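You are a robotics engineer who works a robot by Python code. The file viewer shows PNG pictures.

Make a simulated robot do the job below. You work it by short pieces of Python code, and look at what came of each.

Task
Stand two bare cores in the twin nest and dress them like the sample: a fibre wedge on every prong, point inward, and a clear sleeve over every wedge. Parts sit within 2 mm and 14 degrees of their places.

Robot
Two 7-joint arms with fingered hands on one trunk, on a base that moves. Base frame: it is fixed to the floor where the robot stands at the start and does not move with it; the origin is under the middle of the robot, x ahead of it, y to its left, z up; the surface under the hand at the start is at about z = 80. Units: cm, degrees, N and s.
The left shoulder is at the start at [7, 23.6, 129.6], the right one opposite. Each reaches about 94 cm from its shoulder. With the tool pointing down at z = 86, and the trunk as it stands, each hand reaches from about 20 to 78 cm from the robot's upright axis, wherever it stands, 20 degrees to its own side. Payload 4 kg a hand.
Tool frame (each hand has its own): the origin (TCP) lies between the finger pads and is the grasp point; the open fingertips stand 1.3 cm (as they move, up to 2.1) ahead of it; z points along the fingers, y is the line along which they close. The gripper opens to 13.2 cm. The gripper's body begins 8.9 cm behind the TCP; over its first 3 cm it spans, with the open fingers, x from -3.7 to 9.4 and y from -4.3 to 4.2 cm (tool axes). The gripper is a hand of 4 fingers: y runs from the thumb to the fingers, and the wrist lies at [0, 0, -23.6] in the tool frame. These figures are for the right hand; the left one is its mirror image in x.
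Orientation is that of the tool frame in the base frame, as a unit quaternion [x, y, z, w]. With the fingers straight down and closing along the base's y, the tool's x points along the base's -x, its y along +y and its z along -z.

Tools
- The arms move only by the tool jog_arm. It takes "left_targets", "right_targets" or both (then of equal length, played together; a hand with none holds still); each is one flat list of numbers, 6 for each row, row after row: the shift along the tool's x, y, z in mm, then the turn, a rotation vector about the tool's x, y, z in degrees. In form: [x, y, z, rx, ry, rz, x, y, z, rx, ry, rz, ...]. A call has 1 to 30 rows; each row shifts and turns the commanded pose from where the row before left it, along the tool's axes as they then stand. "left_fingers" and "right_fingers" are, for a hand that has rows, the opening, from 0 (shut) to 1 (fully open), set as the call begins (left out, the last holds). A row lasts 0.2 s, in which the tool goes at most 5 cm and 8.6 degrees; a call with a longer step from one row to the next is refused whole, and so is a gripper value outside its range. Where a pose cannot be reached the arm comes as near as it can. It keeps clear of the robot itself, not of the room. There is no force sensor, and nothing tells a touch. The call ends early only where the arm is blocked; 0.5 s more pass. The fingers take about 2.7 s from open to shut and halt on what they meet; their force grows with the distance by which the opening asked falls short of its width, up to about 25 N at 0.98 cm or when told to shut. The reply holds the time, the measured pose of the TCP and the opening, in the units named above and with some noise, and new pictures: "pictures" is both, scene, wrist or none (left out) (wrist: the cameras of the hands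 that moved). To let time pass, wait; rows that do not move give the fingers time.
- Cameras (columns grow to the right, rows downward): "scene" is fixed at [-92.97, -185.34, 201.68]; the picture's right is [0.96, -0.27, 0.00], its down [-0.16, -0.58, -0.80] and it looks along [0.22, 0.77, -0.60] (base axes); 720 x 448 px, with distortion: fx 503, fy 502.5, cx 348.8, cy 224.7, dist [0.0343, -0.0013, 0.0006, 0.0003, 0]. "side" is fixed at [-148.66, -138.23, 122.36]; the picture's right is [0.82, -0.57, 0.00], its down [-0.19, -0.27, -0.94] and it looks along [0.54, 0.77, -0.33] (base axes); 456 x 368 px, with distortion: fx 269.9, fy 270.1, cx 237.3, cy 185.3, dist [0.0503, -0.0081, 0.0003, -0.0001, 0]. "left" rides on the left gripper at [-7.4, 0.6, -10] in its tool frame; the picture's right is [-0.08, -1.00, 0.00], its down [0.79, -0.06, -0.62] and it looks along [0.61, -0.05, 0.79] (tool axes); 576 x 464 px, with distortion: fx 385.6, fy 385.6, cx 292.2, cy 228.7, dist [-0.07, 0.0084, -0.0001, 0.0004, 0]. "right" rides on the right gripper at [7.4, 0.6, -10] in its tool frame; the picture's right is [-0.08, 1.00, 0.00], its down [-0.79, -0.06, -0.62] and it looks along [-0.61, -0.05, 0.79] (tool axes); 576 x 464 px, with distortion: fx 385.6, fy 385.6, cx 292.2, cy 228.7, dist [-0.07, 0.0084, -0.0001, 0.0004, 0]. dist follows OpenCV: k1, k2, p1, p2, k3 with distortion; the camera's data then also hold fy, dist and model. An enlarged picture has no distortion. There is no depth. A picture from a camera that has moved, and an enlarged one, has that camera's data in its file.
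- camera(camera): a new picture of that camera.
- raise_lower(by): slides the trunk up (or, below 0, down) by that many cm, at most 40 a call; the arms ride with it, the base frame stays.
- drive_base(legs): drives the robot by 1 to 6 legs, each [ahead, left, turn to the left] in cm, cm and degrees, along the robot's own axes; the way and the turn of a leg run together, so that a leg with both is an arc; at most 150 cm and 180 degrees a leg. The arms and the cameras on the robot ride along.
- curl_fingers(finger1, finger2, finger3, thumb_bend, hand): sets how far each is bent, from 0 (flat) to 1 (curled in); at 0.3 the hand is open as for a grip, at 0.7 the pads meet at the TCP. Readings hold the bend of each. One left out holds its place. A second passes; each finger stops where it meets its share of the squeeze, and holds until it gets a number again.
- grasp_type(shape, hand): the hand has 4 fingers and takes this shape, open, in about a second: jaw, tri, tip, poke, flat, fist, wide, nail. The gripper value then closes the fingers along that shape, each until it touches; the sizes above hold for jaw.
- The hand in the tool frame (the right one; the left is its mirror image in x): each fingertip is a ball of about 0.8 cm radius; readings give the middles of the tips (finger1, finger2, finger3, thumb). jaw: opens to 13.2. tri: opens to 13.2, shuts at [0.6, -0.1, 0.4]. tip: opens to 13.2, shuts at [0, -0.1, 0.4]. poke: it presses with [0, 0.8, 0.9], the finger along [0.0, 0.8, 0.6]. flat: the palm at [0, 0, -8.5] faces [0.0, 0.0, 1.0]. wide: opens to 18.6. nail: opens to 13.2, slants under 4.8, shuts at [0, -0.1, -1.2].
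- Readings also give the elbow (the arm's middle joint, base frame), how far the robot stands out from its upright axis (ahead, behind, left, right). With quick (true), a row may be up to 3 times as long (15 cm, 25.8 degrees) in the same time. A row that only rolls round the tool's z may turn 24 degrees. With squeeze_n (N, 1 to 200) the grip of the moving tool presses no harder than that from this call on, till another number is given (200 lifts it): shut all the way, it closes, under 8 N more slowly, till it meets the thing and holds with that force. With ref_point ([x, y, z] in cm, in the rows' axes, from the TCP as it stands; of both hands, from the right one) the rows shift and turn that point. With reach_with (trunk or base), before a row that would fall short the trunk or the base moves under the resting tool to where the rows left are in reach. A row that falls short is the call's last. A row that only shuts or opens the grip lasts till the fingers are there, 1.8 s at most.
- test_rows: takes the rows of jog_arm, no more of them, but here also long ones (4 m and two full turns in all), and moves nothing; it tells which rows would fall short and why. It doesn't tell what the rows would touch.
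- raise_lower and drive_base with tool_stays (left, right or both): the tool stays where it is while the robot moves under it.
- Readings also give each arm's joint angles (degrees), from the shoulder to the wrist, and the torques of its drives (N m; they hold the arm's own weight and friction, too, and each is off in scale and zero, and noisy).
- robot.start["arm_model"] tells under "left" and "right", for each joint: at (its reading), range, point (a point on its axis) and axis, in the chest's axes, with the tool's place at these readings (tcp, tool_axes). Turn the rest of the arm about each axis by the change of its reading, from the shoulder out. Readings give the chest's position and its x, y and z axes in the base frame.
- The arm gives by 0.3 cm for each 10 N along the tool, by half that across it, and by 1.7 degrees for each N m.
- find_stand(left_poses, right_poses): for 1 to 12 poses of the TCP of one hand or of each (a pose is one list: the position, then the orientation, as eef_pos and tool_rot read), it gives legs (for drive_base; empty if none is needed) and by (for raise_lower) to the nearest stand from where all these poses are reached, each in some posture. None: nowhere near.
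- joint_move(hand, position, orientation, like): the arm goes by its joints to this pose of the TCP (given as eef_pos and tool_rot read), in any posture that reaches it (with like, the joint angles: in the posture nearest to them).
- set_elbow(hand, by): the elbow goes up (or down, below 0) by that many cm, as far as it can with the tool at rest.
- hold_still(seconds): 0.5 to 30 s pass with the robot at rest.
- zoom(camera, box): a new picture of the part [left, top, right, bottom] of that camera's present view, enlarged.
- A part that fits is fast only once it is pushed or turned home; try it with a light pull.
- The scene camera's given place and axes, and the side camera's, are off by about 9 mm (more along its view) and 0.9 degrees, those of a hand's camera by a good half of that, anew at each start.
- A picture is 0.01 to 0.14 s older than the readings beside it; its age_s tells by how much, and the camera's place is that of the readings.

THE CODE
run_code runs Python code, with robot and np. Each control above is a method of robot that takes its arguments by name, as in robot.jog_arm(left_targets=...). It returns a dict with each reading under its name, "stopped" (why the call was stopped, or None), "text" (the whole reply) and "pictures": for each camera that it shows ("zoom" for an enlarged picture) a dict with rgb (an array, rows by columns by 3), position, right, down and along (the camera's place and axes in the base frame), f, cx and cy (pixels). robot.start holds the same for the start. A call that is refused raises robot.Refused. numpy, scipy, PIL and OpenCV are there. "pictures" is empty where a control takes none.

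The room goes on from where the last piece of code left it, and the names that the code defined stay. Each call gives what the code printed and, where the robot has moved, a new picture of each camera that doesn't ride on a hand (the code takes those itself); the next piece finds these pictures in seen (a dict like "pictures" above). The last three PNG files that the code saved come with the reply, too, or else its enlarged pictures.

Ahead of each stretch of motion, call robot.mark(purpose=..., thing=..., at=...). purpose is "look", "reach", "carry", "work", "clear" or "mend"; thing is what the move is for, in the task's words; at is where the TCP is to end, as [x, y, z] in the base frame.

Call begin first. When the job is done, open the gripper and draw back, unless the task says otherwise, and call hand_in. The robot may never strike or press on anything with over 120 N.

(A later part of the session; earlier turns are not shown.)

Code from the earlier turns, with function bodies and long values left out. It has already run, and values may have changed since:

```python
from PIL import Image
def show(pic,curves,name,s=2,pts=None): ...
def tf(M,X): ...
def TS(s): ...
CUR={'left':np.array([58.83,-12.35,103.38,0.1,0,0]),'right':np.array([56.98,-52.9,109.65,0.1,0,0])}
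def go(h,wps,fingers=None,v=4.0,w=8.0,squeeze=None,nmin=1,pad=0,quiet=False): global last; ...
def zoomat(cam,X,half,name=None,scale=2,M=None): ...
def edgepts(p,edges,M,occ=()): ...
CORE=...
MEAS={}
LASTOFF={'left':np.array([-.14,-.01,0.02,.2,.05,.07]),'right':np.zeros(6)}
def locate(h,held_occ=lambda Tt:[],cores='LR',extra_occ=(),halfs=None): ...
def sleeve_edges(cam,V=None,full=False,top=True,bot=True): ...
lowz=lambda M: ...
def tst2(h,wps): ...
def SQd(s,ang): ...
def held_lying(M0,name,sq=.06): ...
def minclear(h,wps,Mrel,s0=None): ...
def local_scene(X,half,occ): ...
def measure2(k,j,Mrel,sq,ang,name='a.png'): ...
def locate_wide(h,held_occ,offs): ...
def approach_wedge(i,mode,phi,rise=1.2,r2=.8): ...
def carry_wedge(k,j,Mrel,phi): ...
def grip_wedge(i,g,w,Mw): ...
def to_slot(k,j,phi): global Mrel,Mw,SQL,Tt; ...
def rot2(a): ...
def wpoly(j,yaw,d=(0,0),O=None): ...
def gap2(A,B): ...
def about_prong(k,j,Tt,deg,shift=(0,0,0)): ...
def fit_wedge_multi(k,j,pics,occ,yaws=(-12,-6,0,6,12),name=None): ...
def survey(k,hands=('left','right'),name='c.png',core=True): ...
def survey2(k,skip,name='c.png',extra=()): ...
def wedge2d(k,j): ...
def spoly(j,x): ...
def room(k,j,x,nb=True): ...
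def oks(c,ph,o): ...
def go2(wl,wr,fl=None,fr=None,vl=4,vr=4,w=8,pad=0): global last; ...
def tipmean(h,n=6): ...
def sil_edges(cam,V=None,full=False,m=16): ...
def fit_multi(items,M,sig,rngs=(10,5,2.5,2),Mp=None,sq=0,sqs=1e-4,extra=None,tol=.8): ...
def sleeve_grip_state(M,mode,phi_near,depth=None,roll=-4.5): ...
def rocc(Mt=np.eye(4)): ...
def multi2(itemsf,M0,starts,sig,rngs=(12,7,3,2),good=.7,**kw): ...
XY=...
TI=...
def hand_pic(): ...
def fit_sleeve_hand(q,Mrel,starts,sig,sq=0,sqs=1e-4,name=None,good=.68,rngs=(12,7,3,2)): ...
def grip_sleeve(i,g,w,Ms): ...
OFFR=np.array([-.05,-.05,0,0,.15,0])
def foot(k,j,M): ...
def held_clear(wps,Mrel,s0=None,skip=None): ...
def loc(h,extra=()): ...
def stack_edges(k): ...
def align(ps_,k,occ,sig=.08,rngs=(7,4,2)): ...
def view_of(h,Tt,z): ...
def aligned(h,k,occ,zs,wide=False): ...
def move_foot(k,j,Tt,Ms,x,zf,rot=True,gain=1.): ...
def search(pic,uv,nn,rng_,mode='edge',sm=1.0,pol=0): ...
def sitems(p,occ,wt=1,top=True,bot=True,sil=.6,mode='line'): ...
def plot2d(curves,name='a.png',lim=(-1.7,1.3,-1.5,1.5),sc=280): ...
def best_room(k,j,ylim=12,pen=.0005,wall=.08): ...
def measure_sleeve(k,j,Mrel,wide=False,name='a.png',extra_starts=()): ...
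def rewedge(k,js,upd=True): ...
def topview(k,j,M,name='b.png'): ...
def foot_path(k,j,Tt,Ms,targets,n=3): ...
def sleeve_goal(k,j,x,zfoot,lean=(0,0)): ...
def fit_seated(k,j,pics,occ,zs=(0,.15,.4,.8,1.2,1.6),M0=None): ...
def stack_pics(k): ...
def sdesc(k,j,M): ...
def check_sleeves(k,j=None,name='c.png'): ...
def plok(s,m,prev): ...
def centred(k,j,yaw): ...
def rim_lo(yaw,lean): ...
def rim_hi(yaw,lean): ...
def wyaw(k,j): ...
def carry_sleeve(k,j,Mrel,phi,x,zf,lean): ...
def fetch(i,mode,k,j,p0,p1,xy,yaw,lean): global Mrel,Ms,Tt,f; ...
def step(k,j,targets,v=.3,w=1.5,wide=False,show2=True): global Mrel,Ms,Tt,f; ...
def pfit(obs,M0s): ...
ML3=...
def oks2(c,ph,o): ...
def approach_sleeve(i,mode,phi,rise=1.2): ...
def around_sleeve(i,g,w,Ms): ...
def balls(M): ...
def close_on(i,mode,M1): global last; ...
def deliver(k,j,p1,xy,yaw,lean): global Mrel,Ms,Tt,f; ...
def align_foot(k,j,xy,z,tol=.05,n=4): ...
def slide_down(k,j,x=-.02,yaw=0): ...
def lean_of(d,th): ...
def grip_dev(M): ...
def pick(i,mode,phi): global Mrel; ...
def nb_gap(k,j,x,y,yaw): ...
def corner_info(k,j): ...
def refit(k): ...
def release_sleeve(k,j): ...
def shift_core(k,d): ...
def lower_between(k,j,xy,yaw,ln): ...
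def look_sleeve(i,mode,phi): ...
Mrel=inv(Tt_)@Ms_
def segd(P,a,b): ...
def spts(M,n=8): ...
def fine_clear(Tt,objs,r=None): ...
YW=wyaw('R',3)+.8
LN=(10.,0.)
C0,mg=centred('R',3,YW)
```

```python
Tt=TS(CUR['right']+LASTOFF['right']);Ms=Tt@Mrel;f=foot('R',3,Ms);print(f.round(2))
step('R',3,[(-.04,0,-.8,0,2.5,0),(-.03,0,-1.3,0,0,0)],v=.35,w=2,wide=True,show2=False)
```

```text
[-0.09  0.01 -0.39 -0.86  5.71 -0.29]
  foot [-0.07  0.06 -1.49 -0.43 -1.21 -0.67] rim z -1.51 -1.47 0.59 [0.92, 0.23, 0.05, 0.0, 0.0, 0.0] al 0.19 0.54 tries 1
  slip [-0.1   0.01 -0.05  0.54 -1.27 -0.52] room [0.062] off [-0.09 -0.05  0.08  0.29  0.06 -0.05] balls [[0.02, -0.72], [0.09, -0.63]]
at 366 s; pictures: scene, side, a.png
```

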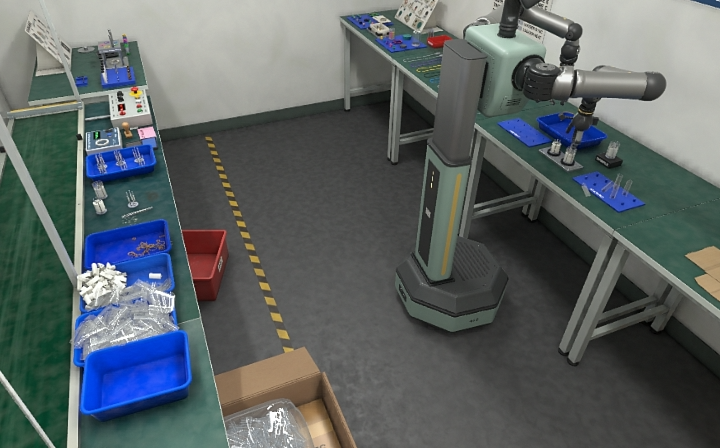

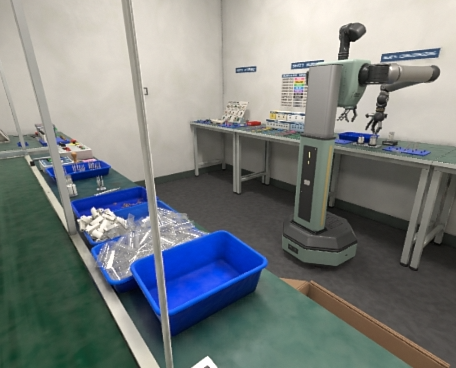

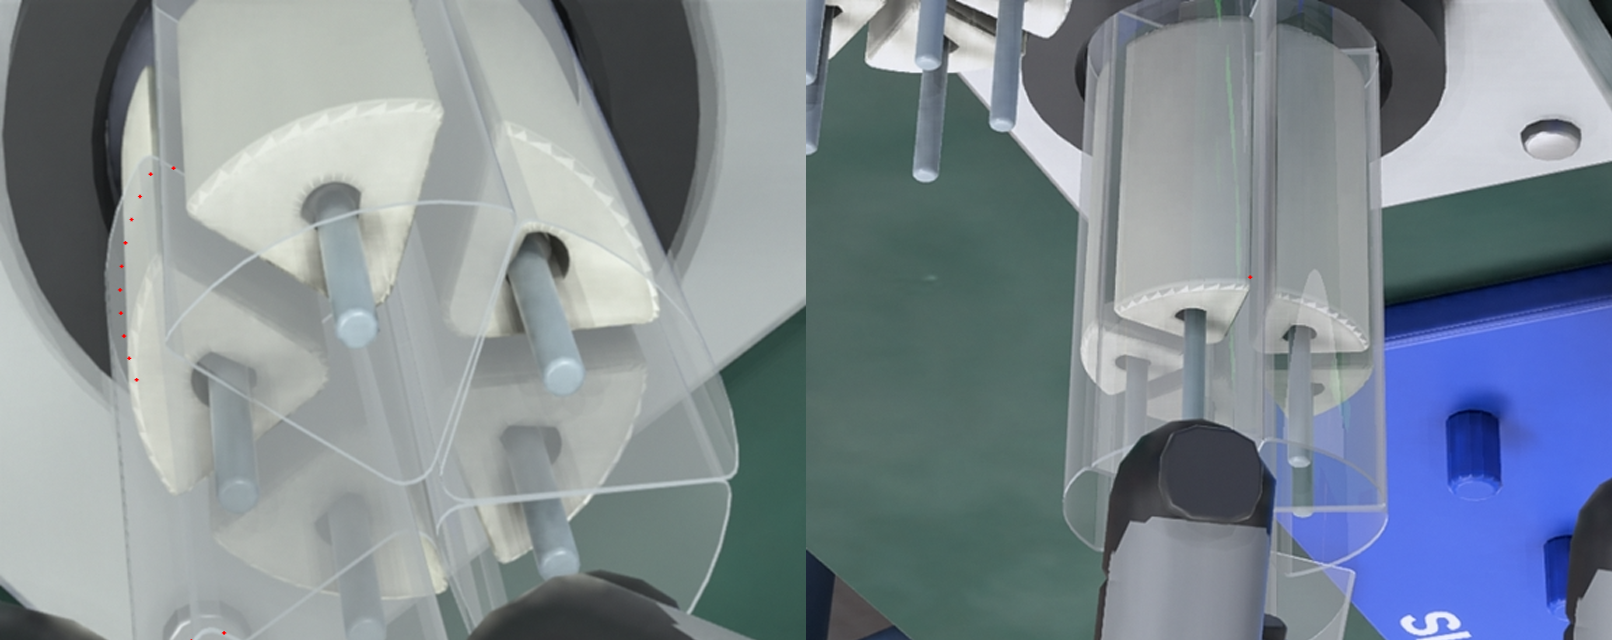

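```python
w=CUR['right'].copy();w[2]-=1.2
go('right',[w],v=.35,pad=1)
z,q=hand_pic();M3,info=fit_sleeve_hand(q,Mrel,XY[:3]+TI,(.2,.2,.05,3,3,8),name='b.png',good=.6);print(balls(M3).round(2),info['inl'])
if balls(M3)[:,2].min()>-.95: release_sleeve('R',3)
```

```text
right cmd [ 54.84 -27.6   90.08 -31.48  -3.38   1.13] read-cmd [ 0.02  0.07  0.08  0.13 -0.09  0.09] w 1.3 j [90.0, 27.7, -106.1, 113.5, -71.4, -7.1, 115.9] t 367.8
[[-1.59 -0.06 -0.68]
 [ 1.64  0.03 -0.49]] 0.48
right width 2.79 tips [-0.04, 2.19, 0.47] [0.01, -2.36, 0.38] None t 369.5
R165 fit 0.4 104 tool-cmd [-0.07 -0.14 -0.    0.31 -0.39  0.04]
  core seen by right [-0.05 -0.15 -0.09] 0.38
L166 fit 0.7 268 tool-cmd [-0.16  0.15 -0.02  0.12 -0.12 -0.03]
Traceback (most recent call last):
  File "code177", line 7, in refit
    Mc,ic=multi([p],E,CORE[k],[(0,0,0),(.1,0,0),(-.1,0,0),(0,.1,0),(0,-.1,0)],[.1,.1,.1,.01,.01,.01],ro+placed_occ(),rngs=(9,5,3,2),thr=.7,good=.6)
          ~~~~~^^^^^^^^^^^^^^^^^^^^^^^^^^^^^^^^^^^^^^^^^^^^^^^^^^^^^^^^^^^^^^^^^^^^^^^^^^^^^^^^^^^^^^^^^^^^^^^^^^^^^^^^^^^^^^^^^^^^^^^^^^^^^^^^^^^^
  File "code82", line 5, in multi
    M,info=fit_model(pics,edges,T(d,np.eye(3))@M0,sig=sig,rngs=rngs,occ=occ,**kw)
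           ~~~~~~~~~^^^^^^^^^^^^^^^^^^^^^^^^^^^^^^^^^^^^^^^^^^^^^^^^^^^^^^^^^^^^^
  File "code40", line 24, in fit_model
    r=data(x);w=1/np.sqrt(1+(r/max(c,.4))**2)
  File "code40", line 22, in <lambda>
    data=lambda x:np.concatenate([((proj(p,tf(MM(x),P))-m)*nn).sum(1)*w for p,P,m,nn,_,w in ms if len(P)])
                  ~~~~~~~~~~~~~~^^^^^^^^^^^^^^^^^^^^^^^^^^^^^^^^^^^^^^^^^^^^^^^^^^^^^^^^^^^^^^^^^^^^^^^^^^
ValueError: need at least one array to concatenate
at 370 s; pictures: scene, side, b.png
```

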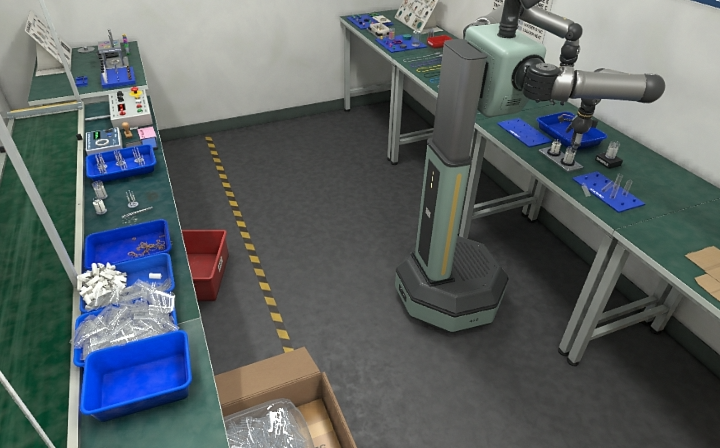

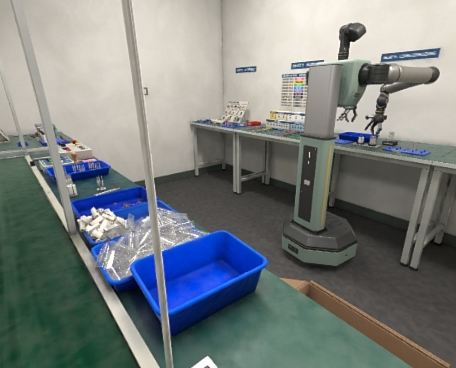

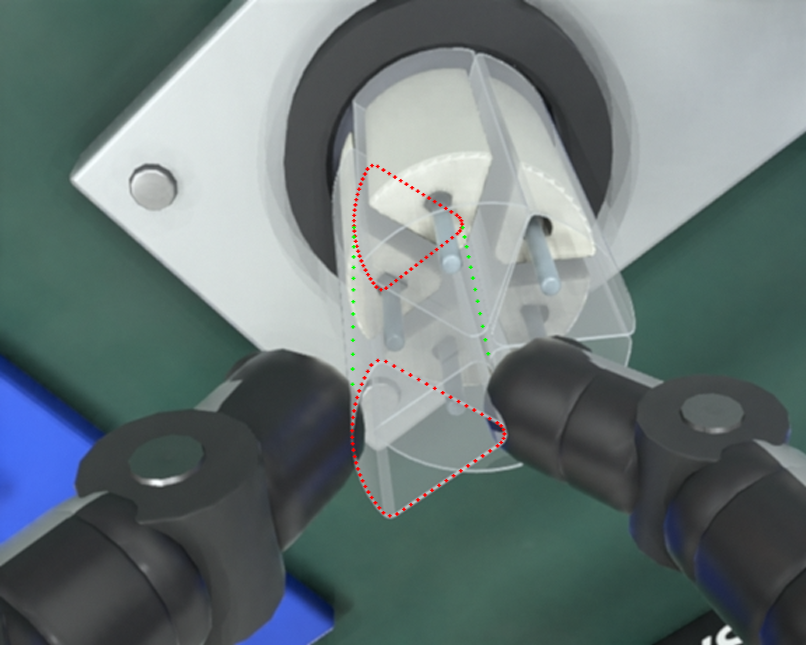

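```python
LASTOFF['right']=np.array([-.08,-.08,.05,.3,-.1,0])
try: check_sleeves('R',3)
except Exception as e: print('err',e)
za=zoomat('right',CORE['R'][:3,3]+[0,0,-2],90);Image.fromarray(za['rgb']).resize((1000,806)).save('a.png')
```

```text
SLEEVE ('R', 3) top [-0.05 -0.1   0.24] foot [-0.01 -0.11] yaw -1.3 0.42 [0.56, 0.35, 0.05, 0.0, 1.0, 0.33]
   other ('R', 0) top [-0.   -0.   -0.08] foot [-0.19 -0.13] yaw 3.8 0.39
   other ('R', 2) top [-0.04  0.02 -0.03] foot [-0.01 -0.01] yaw -0.8 0.56
   other ('R', 1) top [-0.04 -0.03 -0.04] foot [ 0.04 -0.02] yaw 2.2 0.38
   other ('R', 4) top [ 0.04  0.07 -0.1 ] foot [0.02 0.01] yaw 0.1 0.46
at 370 s; pictures: c.png, a.png
```

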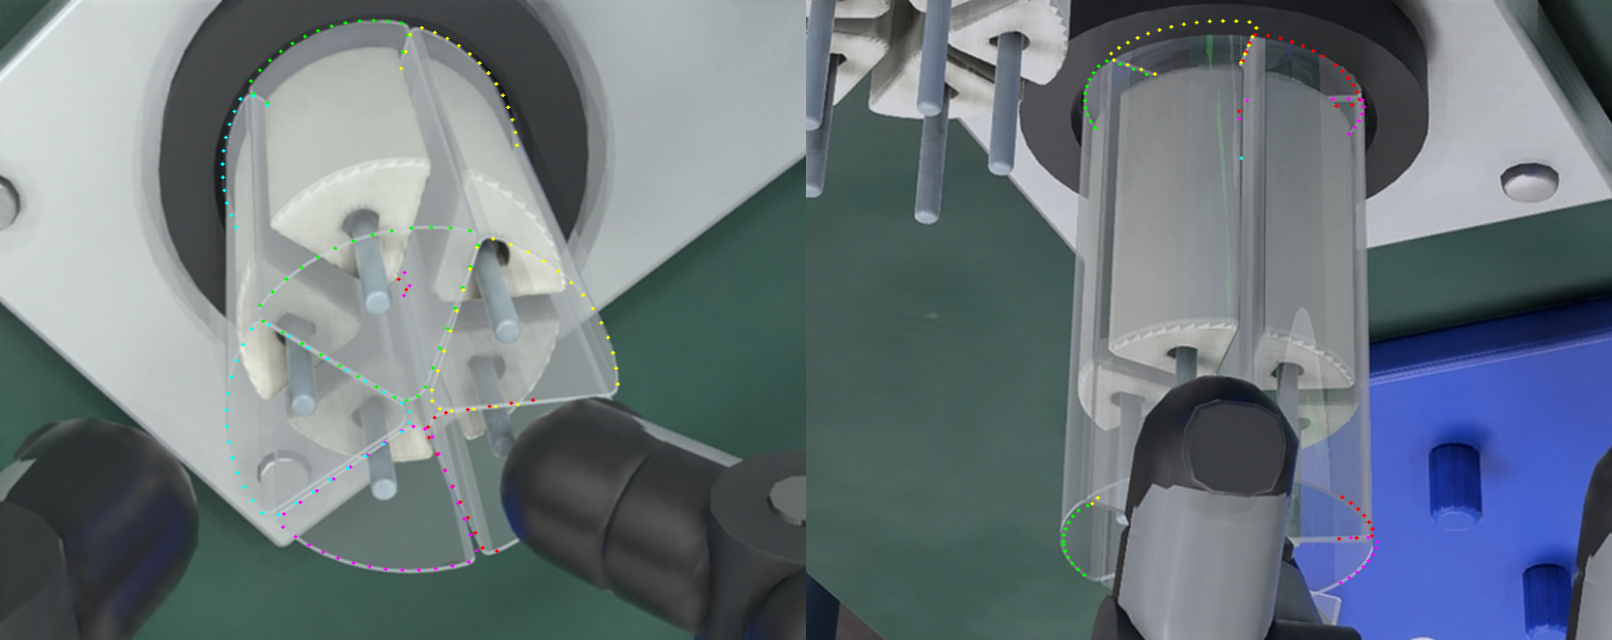

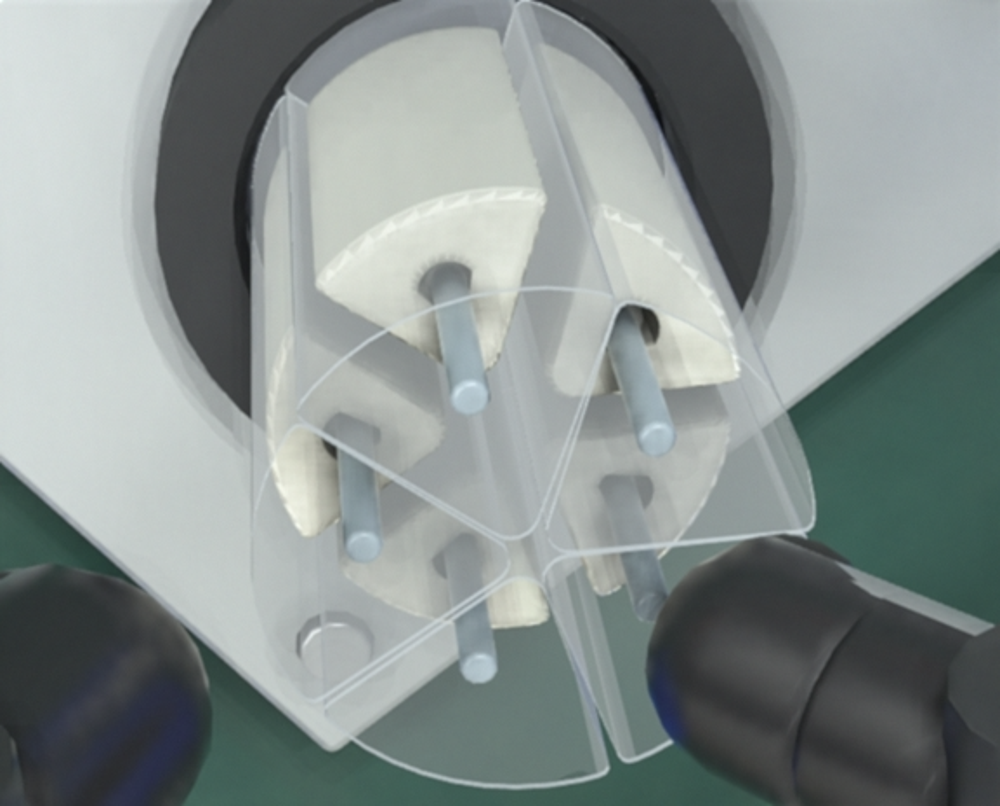

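```python
pick(9,0,-21)
n,Th=locate('left',cores='');pL=view_of('left',Th,zoomat('left',CORE['R'][:3,3]+[0,0,-2],56));Image.fromarray(pL['rgb']).resize((1000,806)).save('a.png')
```

```text
clear (np.float64(0.84), 's9', 1, [62.8, -54.0, 89.6, -111.0]) every row is in reach
right cmd [  62.77  -53.99   89.65 -111.02   -4.65    0.  ] read-cmd [ 0.06 -0.05  0.11 -0.01  0.11 -0.06] w 2.78 j [91.4, 56.8, -109.2, 101.5, -70.0, -7.2, 155.0] t 373.5
sleeve 9 [-0.04 -0.1   0.01  0.09 -0.01  0.46] 0.63
clear (np.float64(0.97), 's4', 3, [62.7, -54.1, 87.4, -110.6])
before closing [-0.13 -0.04  0.26] {'inl': 0.67, 'per': [(0.76, 62), (0.5, 62), (0.81, 32)], 'sq': 0.0}
  pinch line: lateral [0.14 0.12] depth 0.32 radial 0.01
  pinch line: lateral [0.01 0.  ] depth 0.56 radial 0.0
right width 1.49 tips [0.07, 1.45, 0.53] [-0.02, -1.66, 0.36] None t 376.6
in hand [ 0.05  0.05  0.16 -0.06 -0.93  1.23] 0.7 balls [[1.41, -0.07, -0.72], [-1.7, -0.01, -0.76]]
then    [ 0.08  0.03 -0.05 -0.17  0.68 -0.01] 0.69 balls [[1.34, -0.1, -0.66], [-1.65, -0.04, -0.78]] 1.29
dev (np.float64(-3.7), np.float64(-1.1))
L167 fit 0.67 257 tool-cmd [-0.16  0.07 -0.04  0.13 -0.15 -0.02]
at 377 s; pictures: scene, side, b.png, a.png
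```

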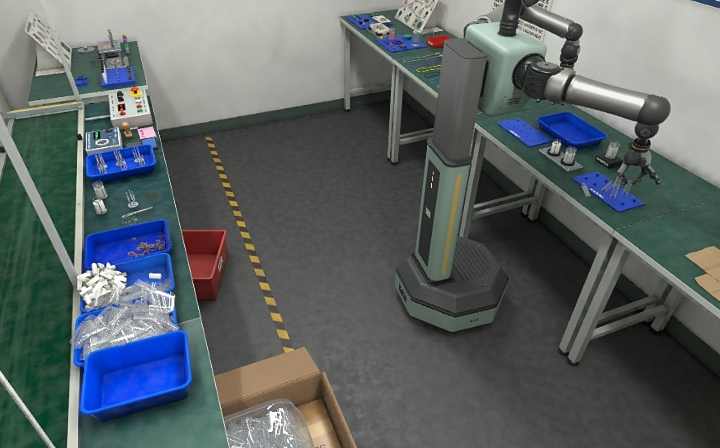

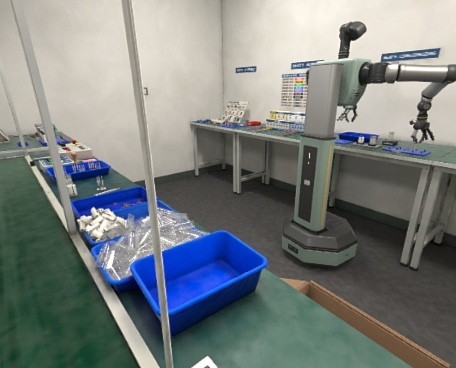

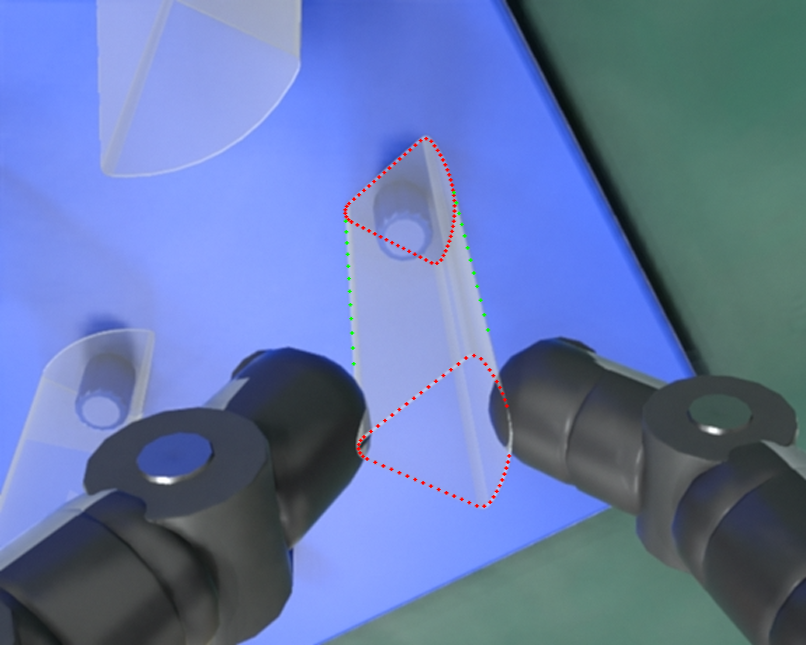

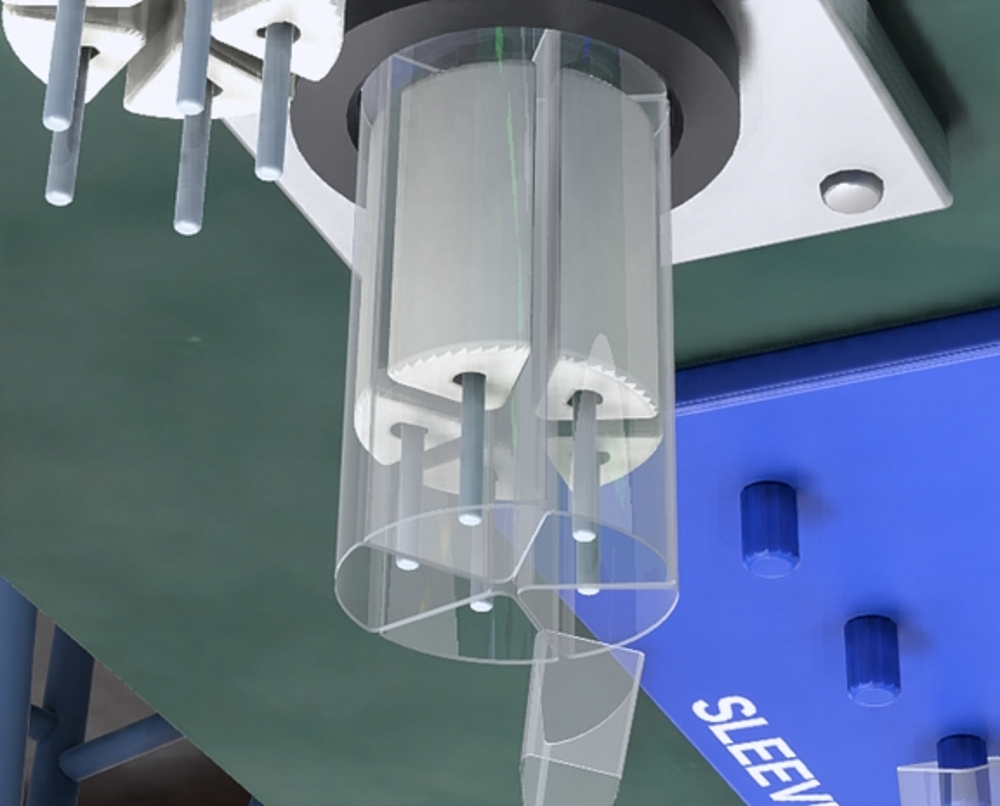

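```python
Tt9=TS(CUR['right']+OFFR);P9=[view_of('right',Tt9,zoomat('right',tf(ML3,[0,0,-3]),110))]
try: P9.append(view_of('right',Tt9,robot.camera(camera='right')['pictures']['right']))
except Exception as e: print(e)
pl_=view_of('left',Th,zoomat('left',CORE['L'][:3,3]+[0,0,-2.4],80));P,t=stack_edges('L')(np.array(pl_['position']))
out,o_,info=align([pl_],'L',[],sig=.1,rngs=(12,7,4,2));print(o_,info['inl'])
Image.fromarray(np.hstack([show(P9[0],[edgepts(P9[0],sleeve_edges,ML3,[])[::2]],None,1.4)[:640],show(out[0],[P[::2]],None,1.4)[:640]])).save('a.png')
print([round(wyaw('L',j),1) for j in range(5)],[centred('L',j,wyaw('L',j)) for j in range(5)])
```

```text
[-0.052 -0.089 -0.08 ] 0.74
[np.float64(3.8), np.float64(3.9), np.float64(3.6), np.float64(-10.2), np.float64(-7.1)] [(array([-0.046, -0.044]), array([0.124, 0.049, 0.141])), (array([-0.062, -0.013]), array([0.138, 0.153, 0.077])), (array([ 0.006, -0.072]), array([0.094, 0.09 , 0.019])), (array([-0.041,  0.041]), array([0.089, 0.014, 0.082])), (array([ 0.013, -0.013]), array([0.121, 0.137, 0.046]))]
at 377 s; pictures: a.png
```

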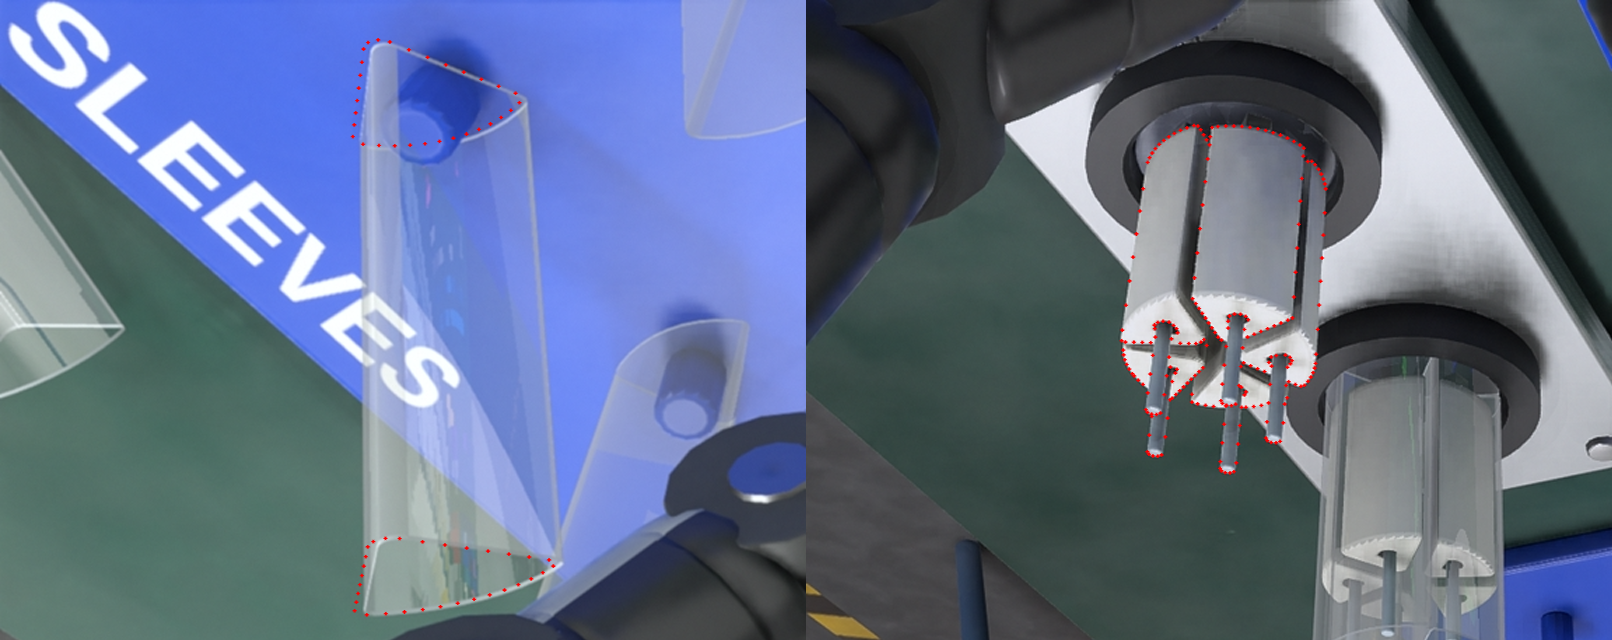

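```python
YW=wyaw('L',1);C0,mg=centred('L',1,YW);LN=(-9.,0.)
LASTOFF['left']=LASTOFF['left']+np.r_[-o_,0,0,0]
deliver('L',1,50,C0+[.1,0],YW,LN)
```

```text
clear (np.float64(1.03), 'coreR', [56.1, -25.2, 95.8, -47.7, -12.3, -0.2]) (np.float64(2.38), 's4', 1, [62.6, -54.1, 89.3, -110.5]) every row is in reach
right cmd [ 54.5  -17.86  94.94 -37.17 -13.57  -0.21] read-cmd [-0.09  0.06  0.05  0.19  0.1   0.12] w 1.3 j [94.6, 18.0, -105.2, 116.7, -66.1, -12.1, 133.8] t 382.7
  foot [-0.01  0.09  2.36  4.41 -9.52 -0.36] rim z 2.2 2.5 0.76 [0.95, 0.74, 0.5, 0.0, 0.19, 0.87] al 0.53 0.74 tries 1
  slip [-0.01 -0.01 -0.02  0.21 -0.37  0.58] room [0.016 0.262 0.028] off [-0.16 -0.08  0.02 -0.05 -0.03  0.12] balls [[-0.03, -0.65], [-0.04, -0.66]]
at 383 s; pictures: scene, side, a.png
```

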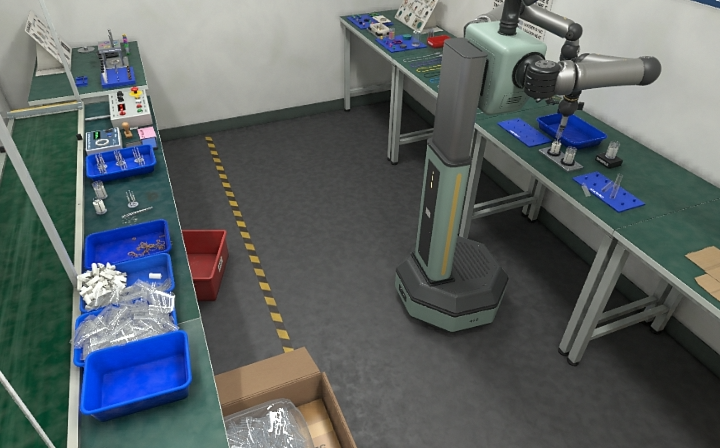

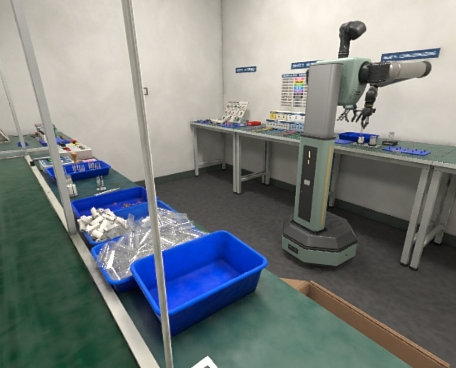

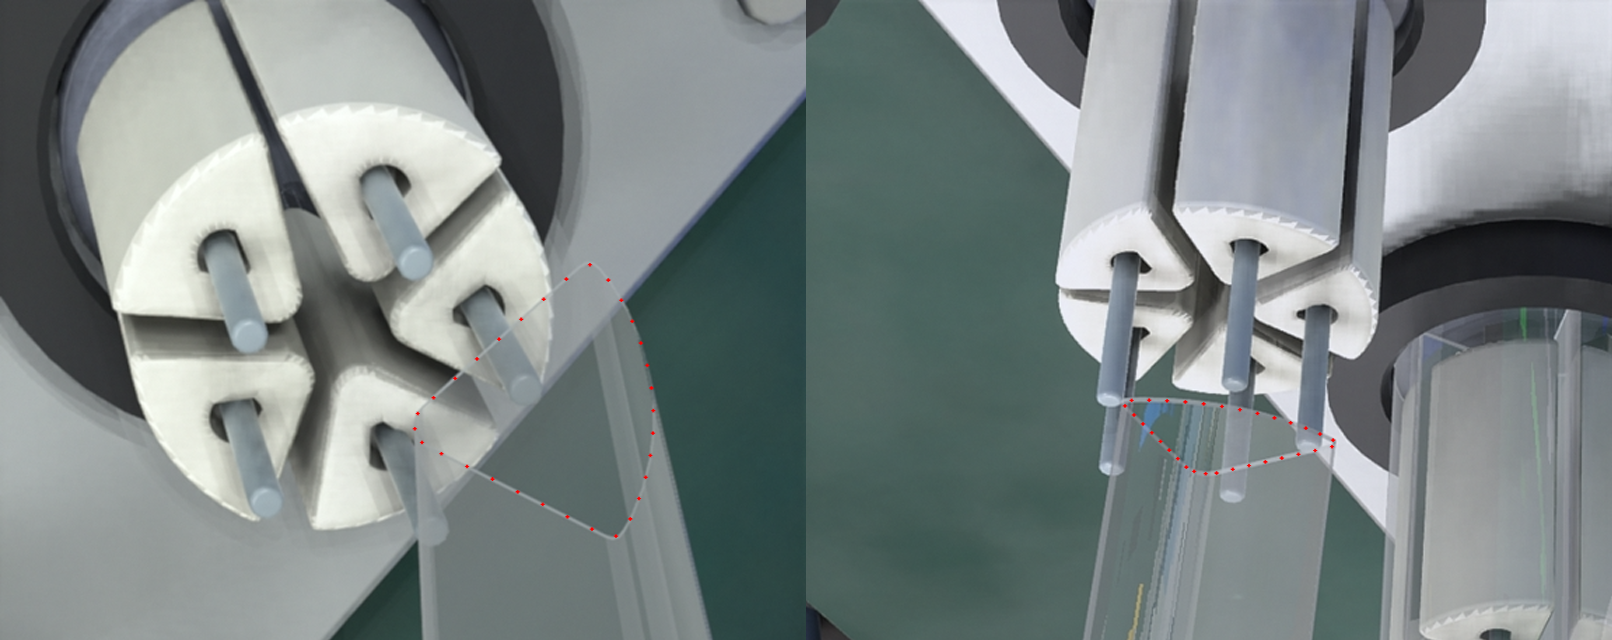

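```python
rewedge('L',range(5));YW=wyaw('L',1);C0,mg=centred('L',1,YW);print(YW,C0,mg)
step('L',1,[(C0[0]+.05,C0[1],1.3,YW,*LN),(C0[0]-.03,C0[1],.36,YW,*LN)],v=.35,w=2);corner_info('L',1)
```

```text
wedge 0 [-0.02 -0.06 -1.67  3.63  0.03 -0.25] [0.58, 0.56]
  wedge 1 [-0.02 -0.01 -1.68  3.75 -0.56 -0.51] [0.55, 0.67]
  wedge 2 [-0.01 -0.06 -1.66  3.23 -0.18  0.07] [0.69, 0.49]
  wedge 3 [-0.02 -0.02 -1.69 -9.98  0.21 -0.02] [0.67, 0.89]
  wedge 4 [ 0.03 -0.01 -1.68 -6.63 -0.29  0.18] [0.7, 0.67]
3.746 [-0.055 -0.011] [0.138 0.155 0.074]
  foot [-0.18  0.01  0.43  4.01 -8.98 -0.05] rim z 0.28 0.56 0.7 [0.93, 0.79, 0.18, 0.0, 0.45, 0.66] al 0.57 0.72 tries 1
  slip [ 0.   -0.   -0.01 -0.02 -0.01  0.02] room [ 0.018  0.105 -0.021] off [-0.24 -0.13  0.1   0.19  0.01  0.16] balls [[-0.03, -0.64], [-0.04, -0.65]]
   {'arc': (0.01, 0.56), 'arcP': (0.06, 0.51), 'flatPc': (0.23, 0.47), 'flatPa': (0.25, 0.31), 'apex': (0.36, 0.28), 'flatMa': (0.21, 0.31), 'flatMc': (0.19, 0.49), 'arcM': (0.03, 0.53)}
at 385 s; pictures: scene, side, a.png, b.png
```

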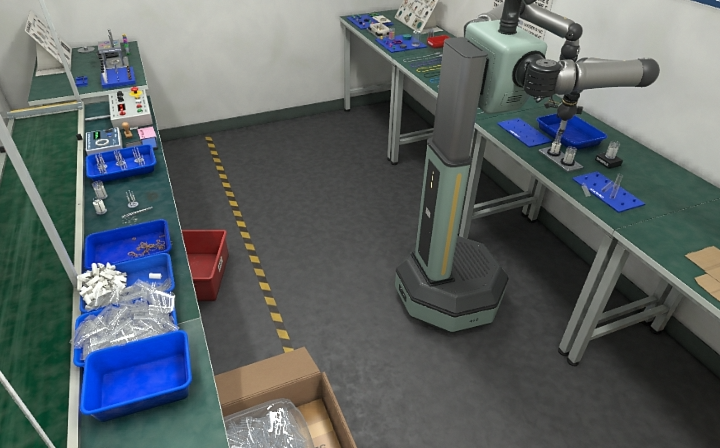

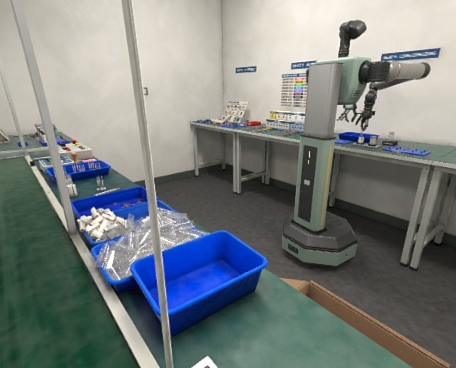

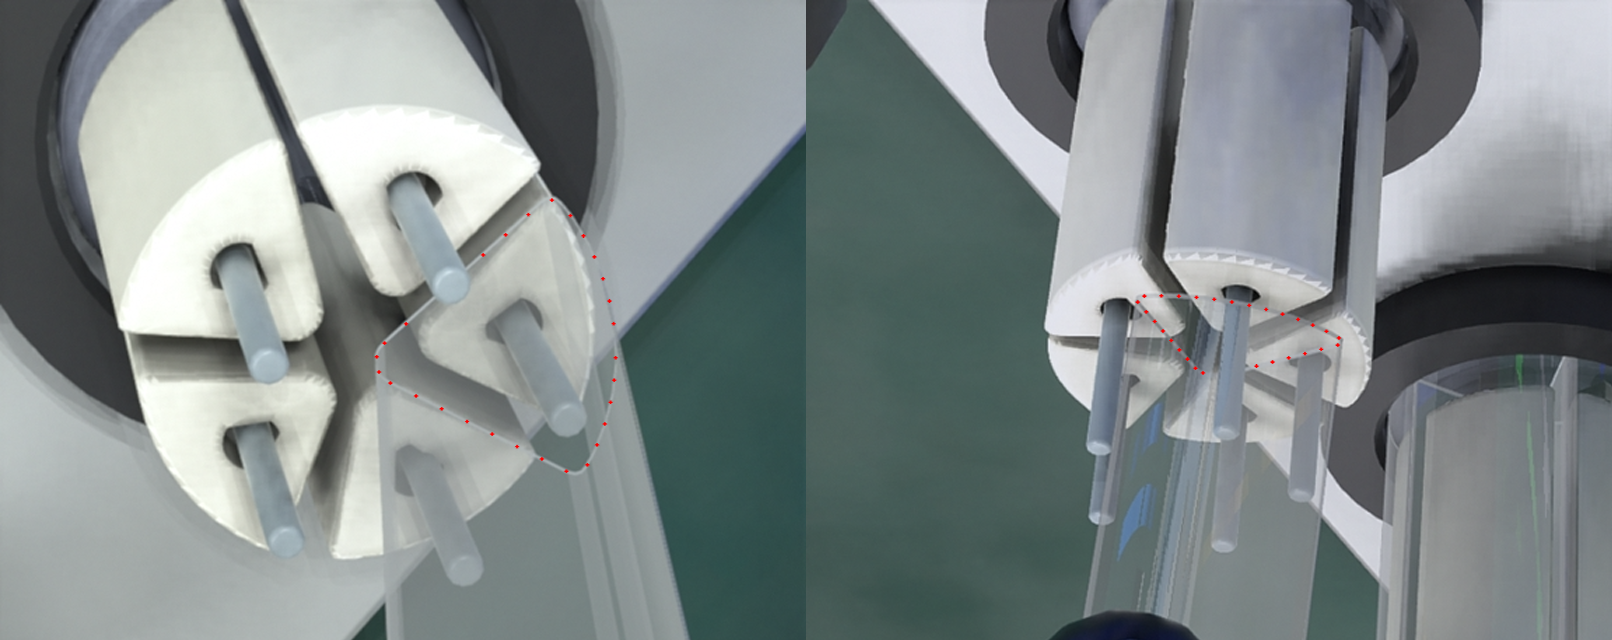

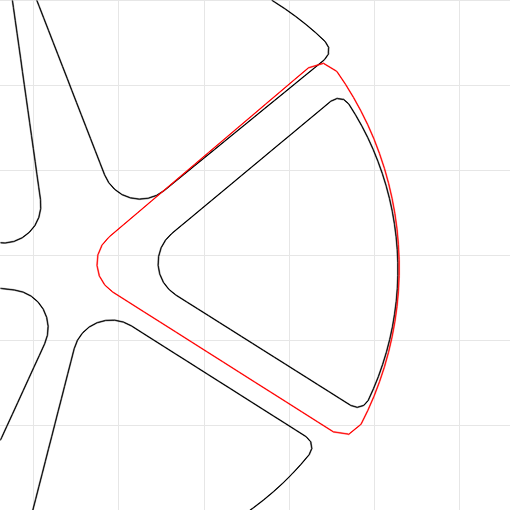

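```python
step('L',1,[(C0[0]-.02,C0[1]-.02,.3,YW,*LN),(C0[0]-.02,C0[1]-.02,.17,YW,*LN)],v=.3,w=2);corner_info('L',1)
m=room('L',1,[f[0],f[1],f[3]])
if m[0]>.085 and min(m[1:])>.02:
    step('L',1,[(C0[0]*.5+f[0]*.5+.02,f[1],-.25,YW,LN[0]*.9,0)],v=.3,w=2);corner_info('L',1)
```

```text
foot [-0.1  -0.14  0.21  3.5  -8.98  0.03] rim z 0.06 0.34 0.6 [0.89, 0.72, 0.43, 0.0, 0.08, 0.36] al 0.57 0.67 tries 6
  slip [-0.   -0.   -0.   -0.02 -0.02  0.04] room [0.043 0.024 0.151] off [-0.17 -0.21  0.14 -0.1   0.05  0.19] balls [[-0.03, -0.64], [-0.04, -0.65]]
   {'arc': (0.08, 0.34), 'arcP': (0.04, 0.29), 'flatPc': (0.06, 0.25), 'flatPa': (0.12, 0.09), 'apex': (0.3, 0.06), 'flatMa': (0.27, 0.09), 'flatMc': (0.28, 0.27), 'arcM': (0.16, 0.31)}
at 385 s; pictures: scene, side, a.png, b.png
```

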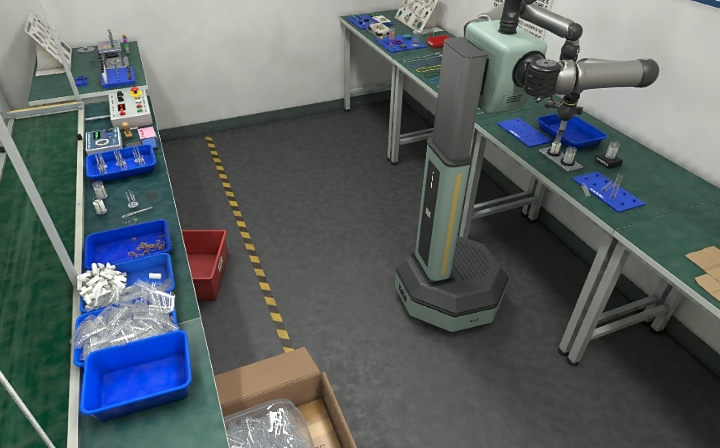

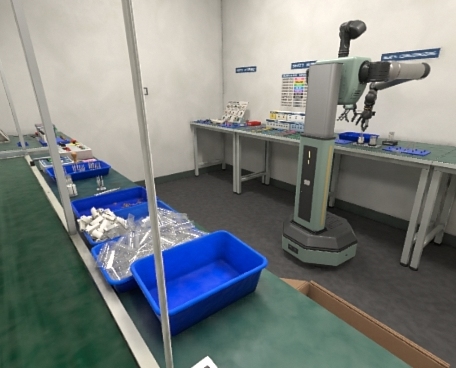

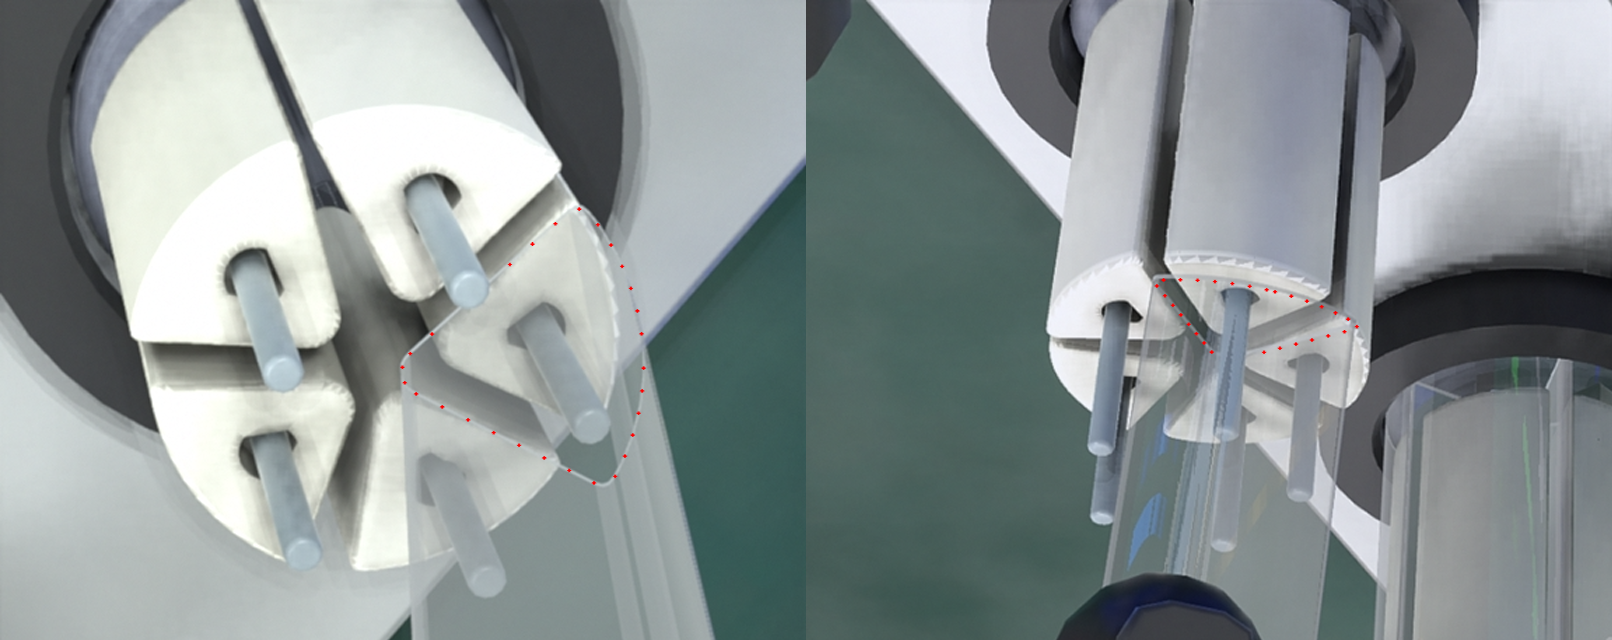

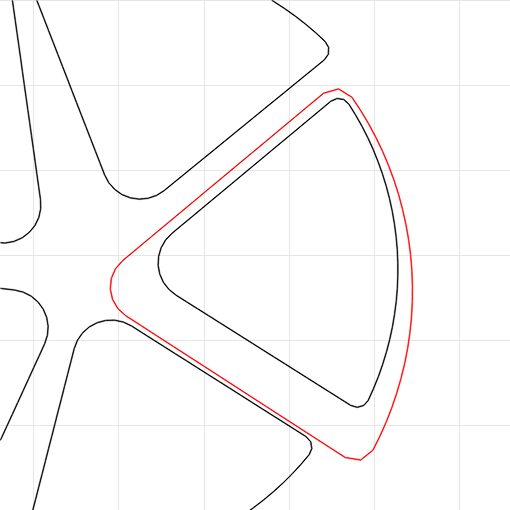

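```python
step('L',1,[(-.08,-.06,.17,YW,*LN),(-.075,-.05,.04,YW,*LN)],v=.3,w=2);corner_info('L',1)
m=room('L',1,[f[0],f[1],f[3]])
if m[0]>.085 and min(m[1:])>.02:
    step('L',1,[(C0[0]+.01,f[1]*.6+C0[1]*.4,-.27,YW,LN[0]*.9,0)],v=.3,w=2);corner_info('L',1)
```

```text
foot [-0.1  -0.07  0.09  3.7  -8.41  0.11] rim z -0.05 0.21 0.8 [0.97, 0.9, 0.32, 0.0, 0.44, 0.84] al 0.52 0.64 tries 1
  slip [ 0.01  0.01  0.08 -0.05  0.63  0.14] room [0.072 0.079 0.09 ] off [-0.13 -0.19  0.13 -0.28  0.01  0.2 ] balls [[-0.04, -0.71], [-0.04, -0.75]]
   {'arc': (0.08, 0.21), 'arcP': (0.07, 0.17), 'flatPc': (0.12, 0.12), 'flatPa': (0.14, -0.03), 'apex': (0.29, -0.05), 'flatMa': (0.22, -0.02), 'flatMc': (0.22, 0.14), 'arcM': (0.13, 0.19)}
at 386 s; pictures: scene, side, a.png, b.png
```

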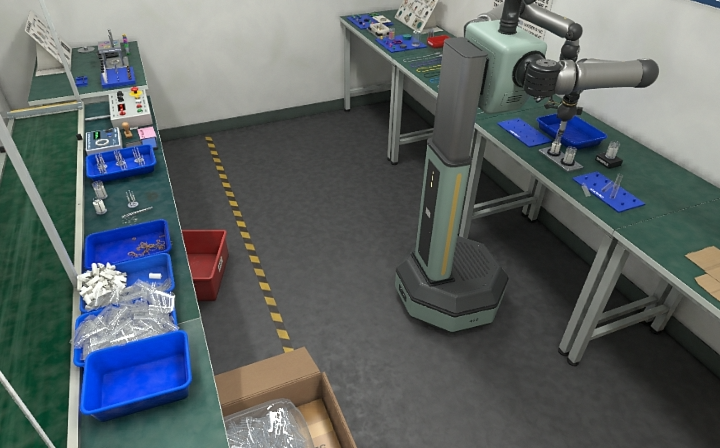

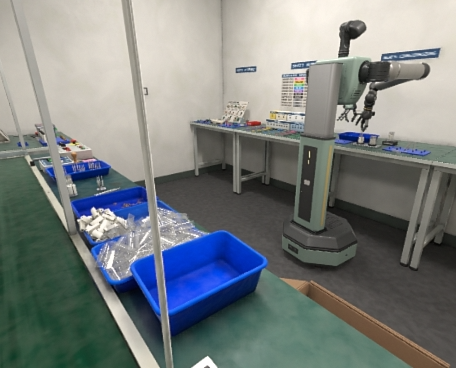

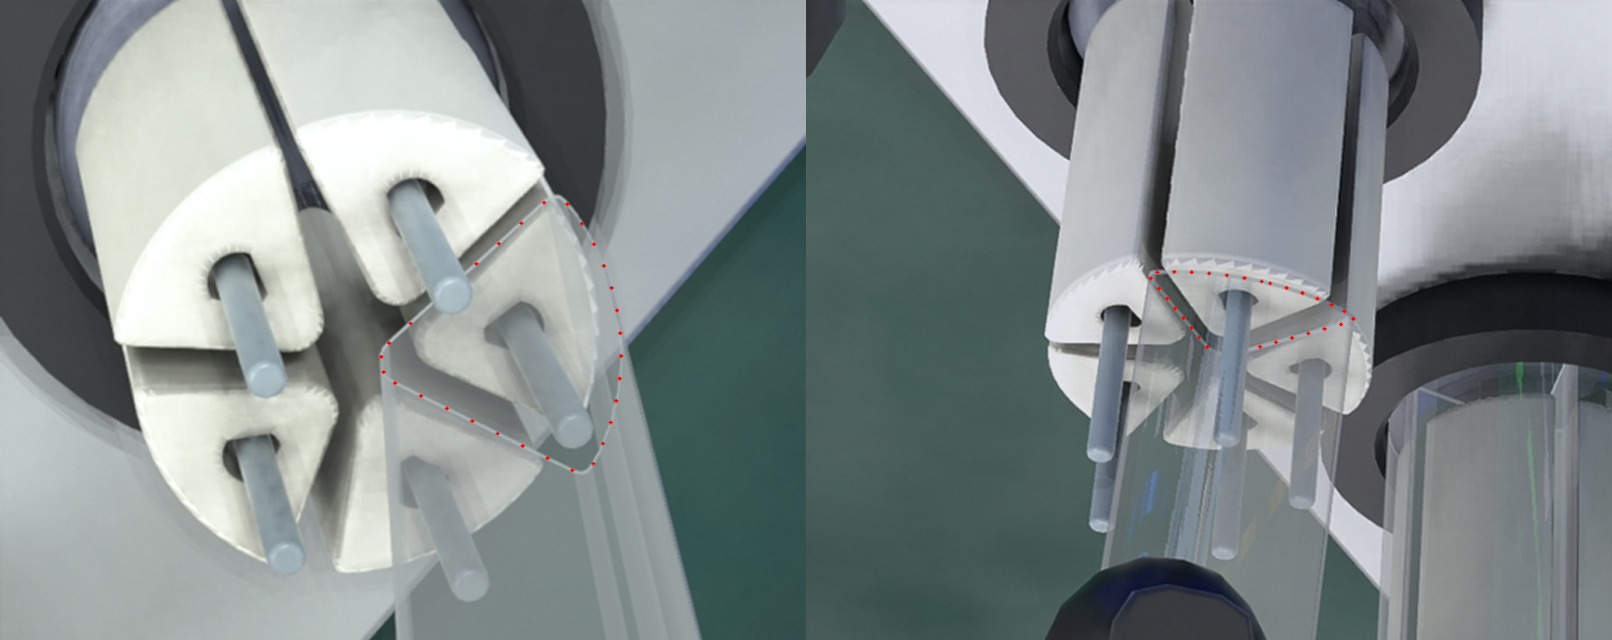

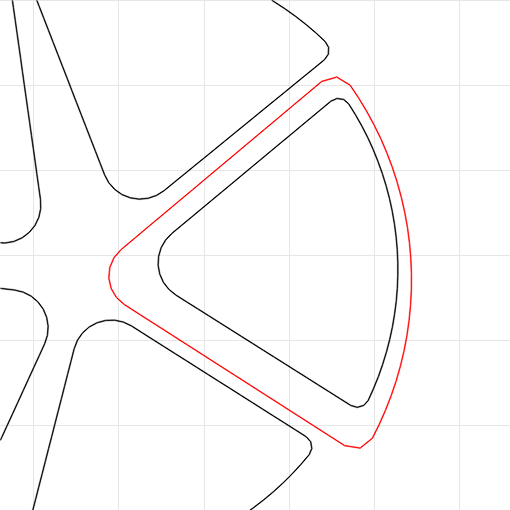

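```python
step('L',1,[(-.04,-.04,0.,YW,*LN),(-.025,-.035,-.28,YW,-8,0)],v=.3,w=2);corner_info('L',1)
if f[2]<-.17 and abs(MEAS['slip'][2])<.09:
    slide_down('L',1,-.03,1.5)
    if abs(MEAS['slip'][2])<.15: release_sleeve('L',1)
```

```text
foot [-0.11  0.   -0.17  5.45 -6.95 -0.33] rim z -0.28 -0.07 0.77 [0.9, 0.86, 0.43, 0.0, 0.46, 0.78] al 0.41 0.55 tries 1
  slip [0.03 0.04 0.1  0.48 1.22 1.64] room [0.087 0.123 0.005] off [-0.08 -0.19  0.15 -0.21 -0.18  0.13] balls [[-0.12, -0.78], [-0.03, -0.88]]
   {'arc': (0.08, -0.07), 'arcP': (0.1, -0.1), 'flatPc': (0.2, -0.14), 'flatPa': (0.19, -0.26), 'apex': (0.29, -0.28), 'flatMa': (0.17, -0.26), 'flatMc': (0.13, -0.13), 'arcM': (0.11, -0.09)}
at 387 s; pictures: scene, side, a.png, b.png
```

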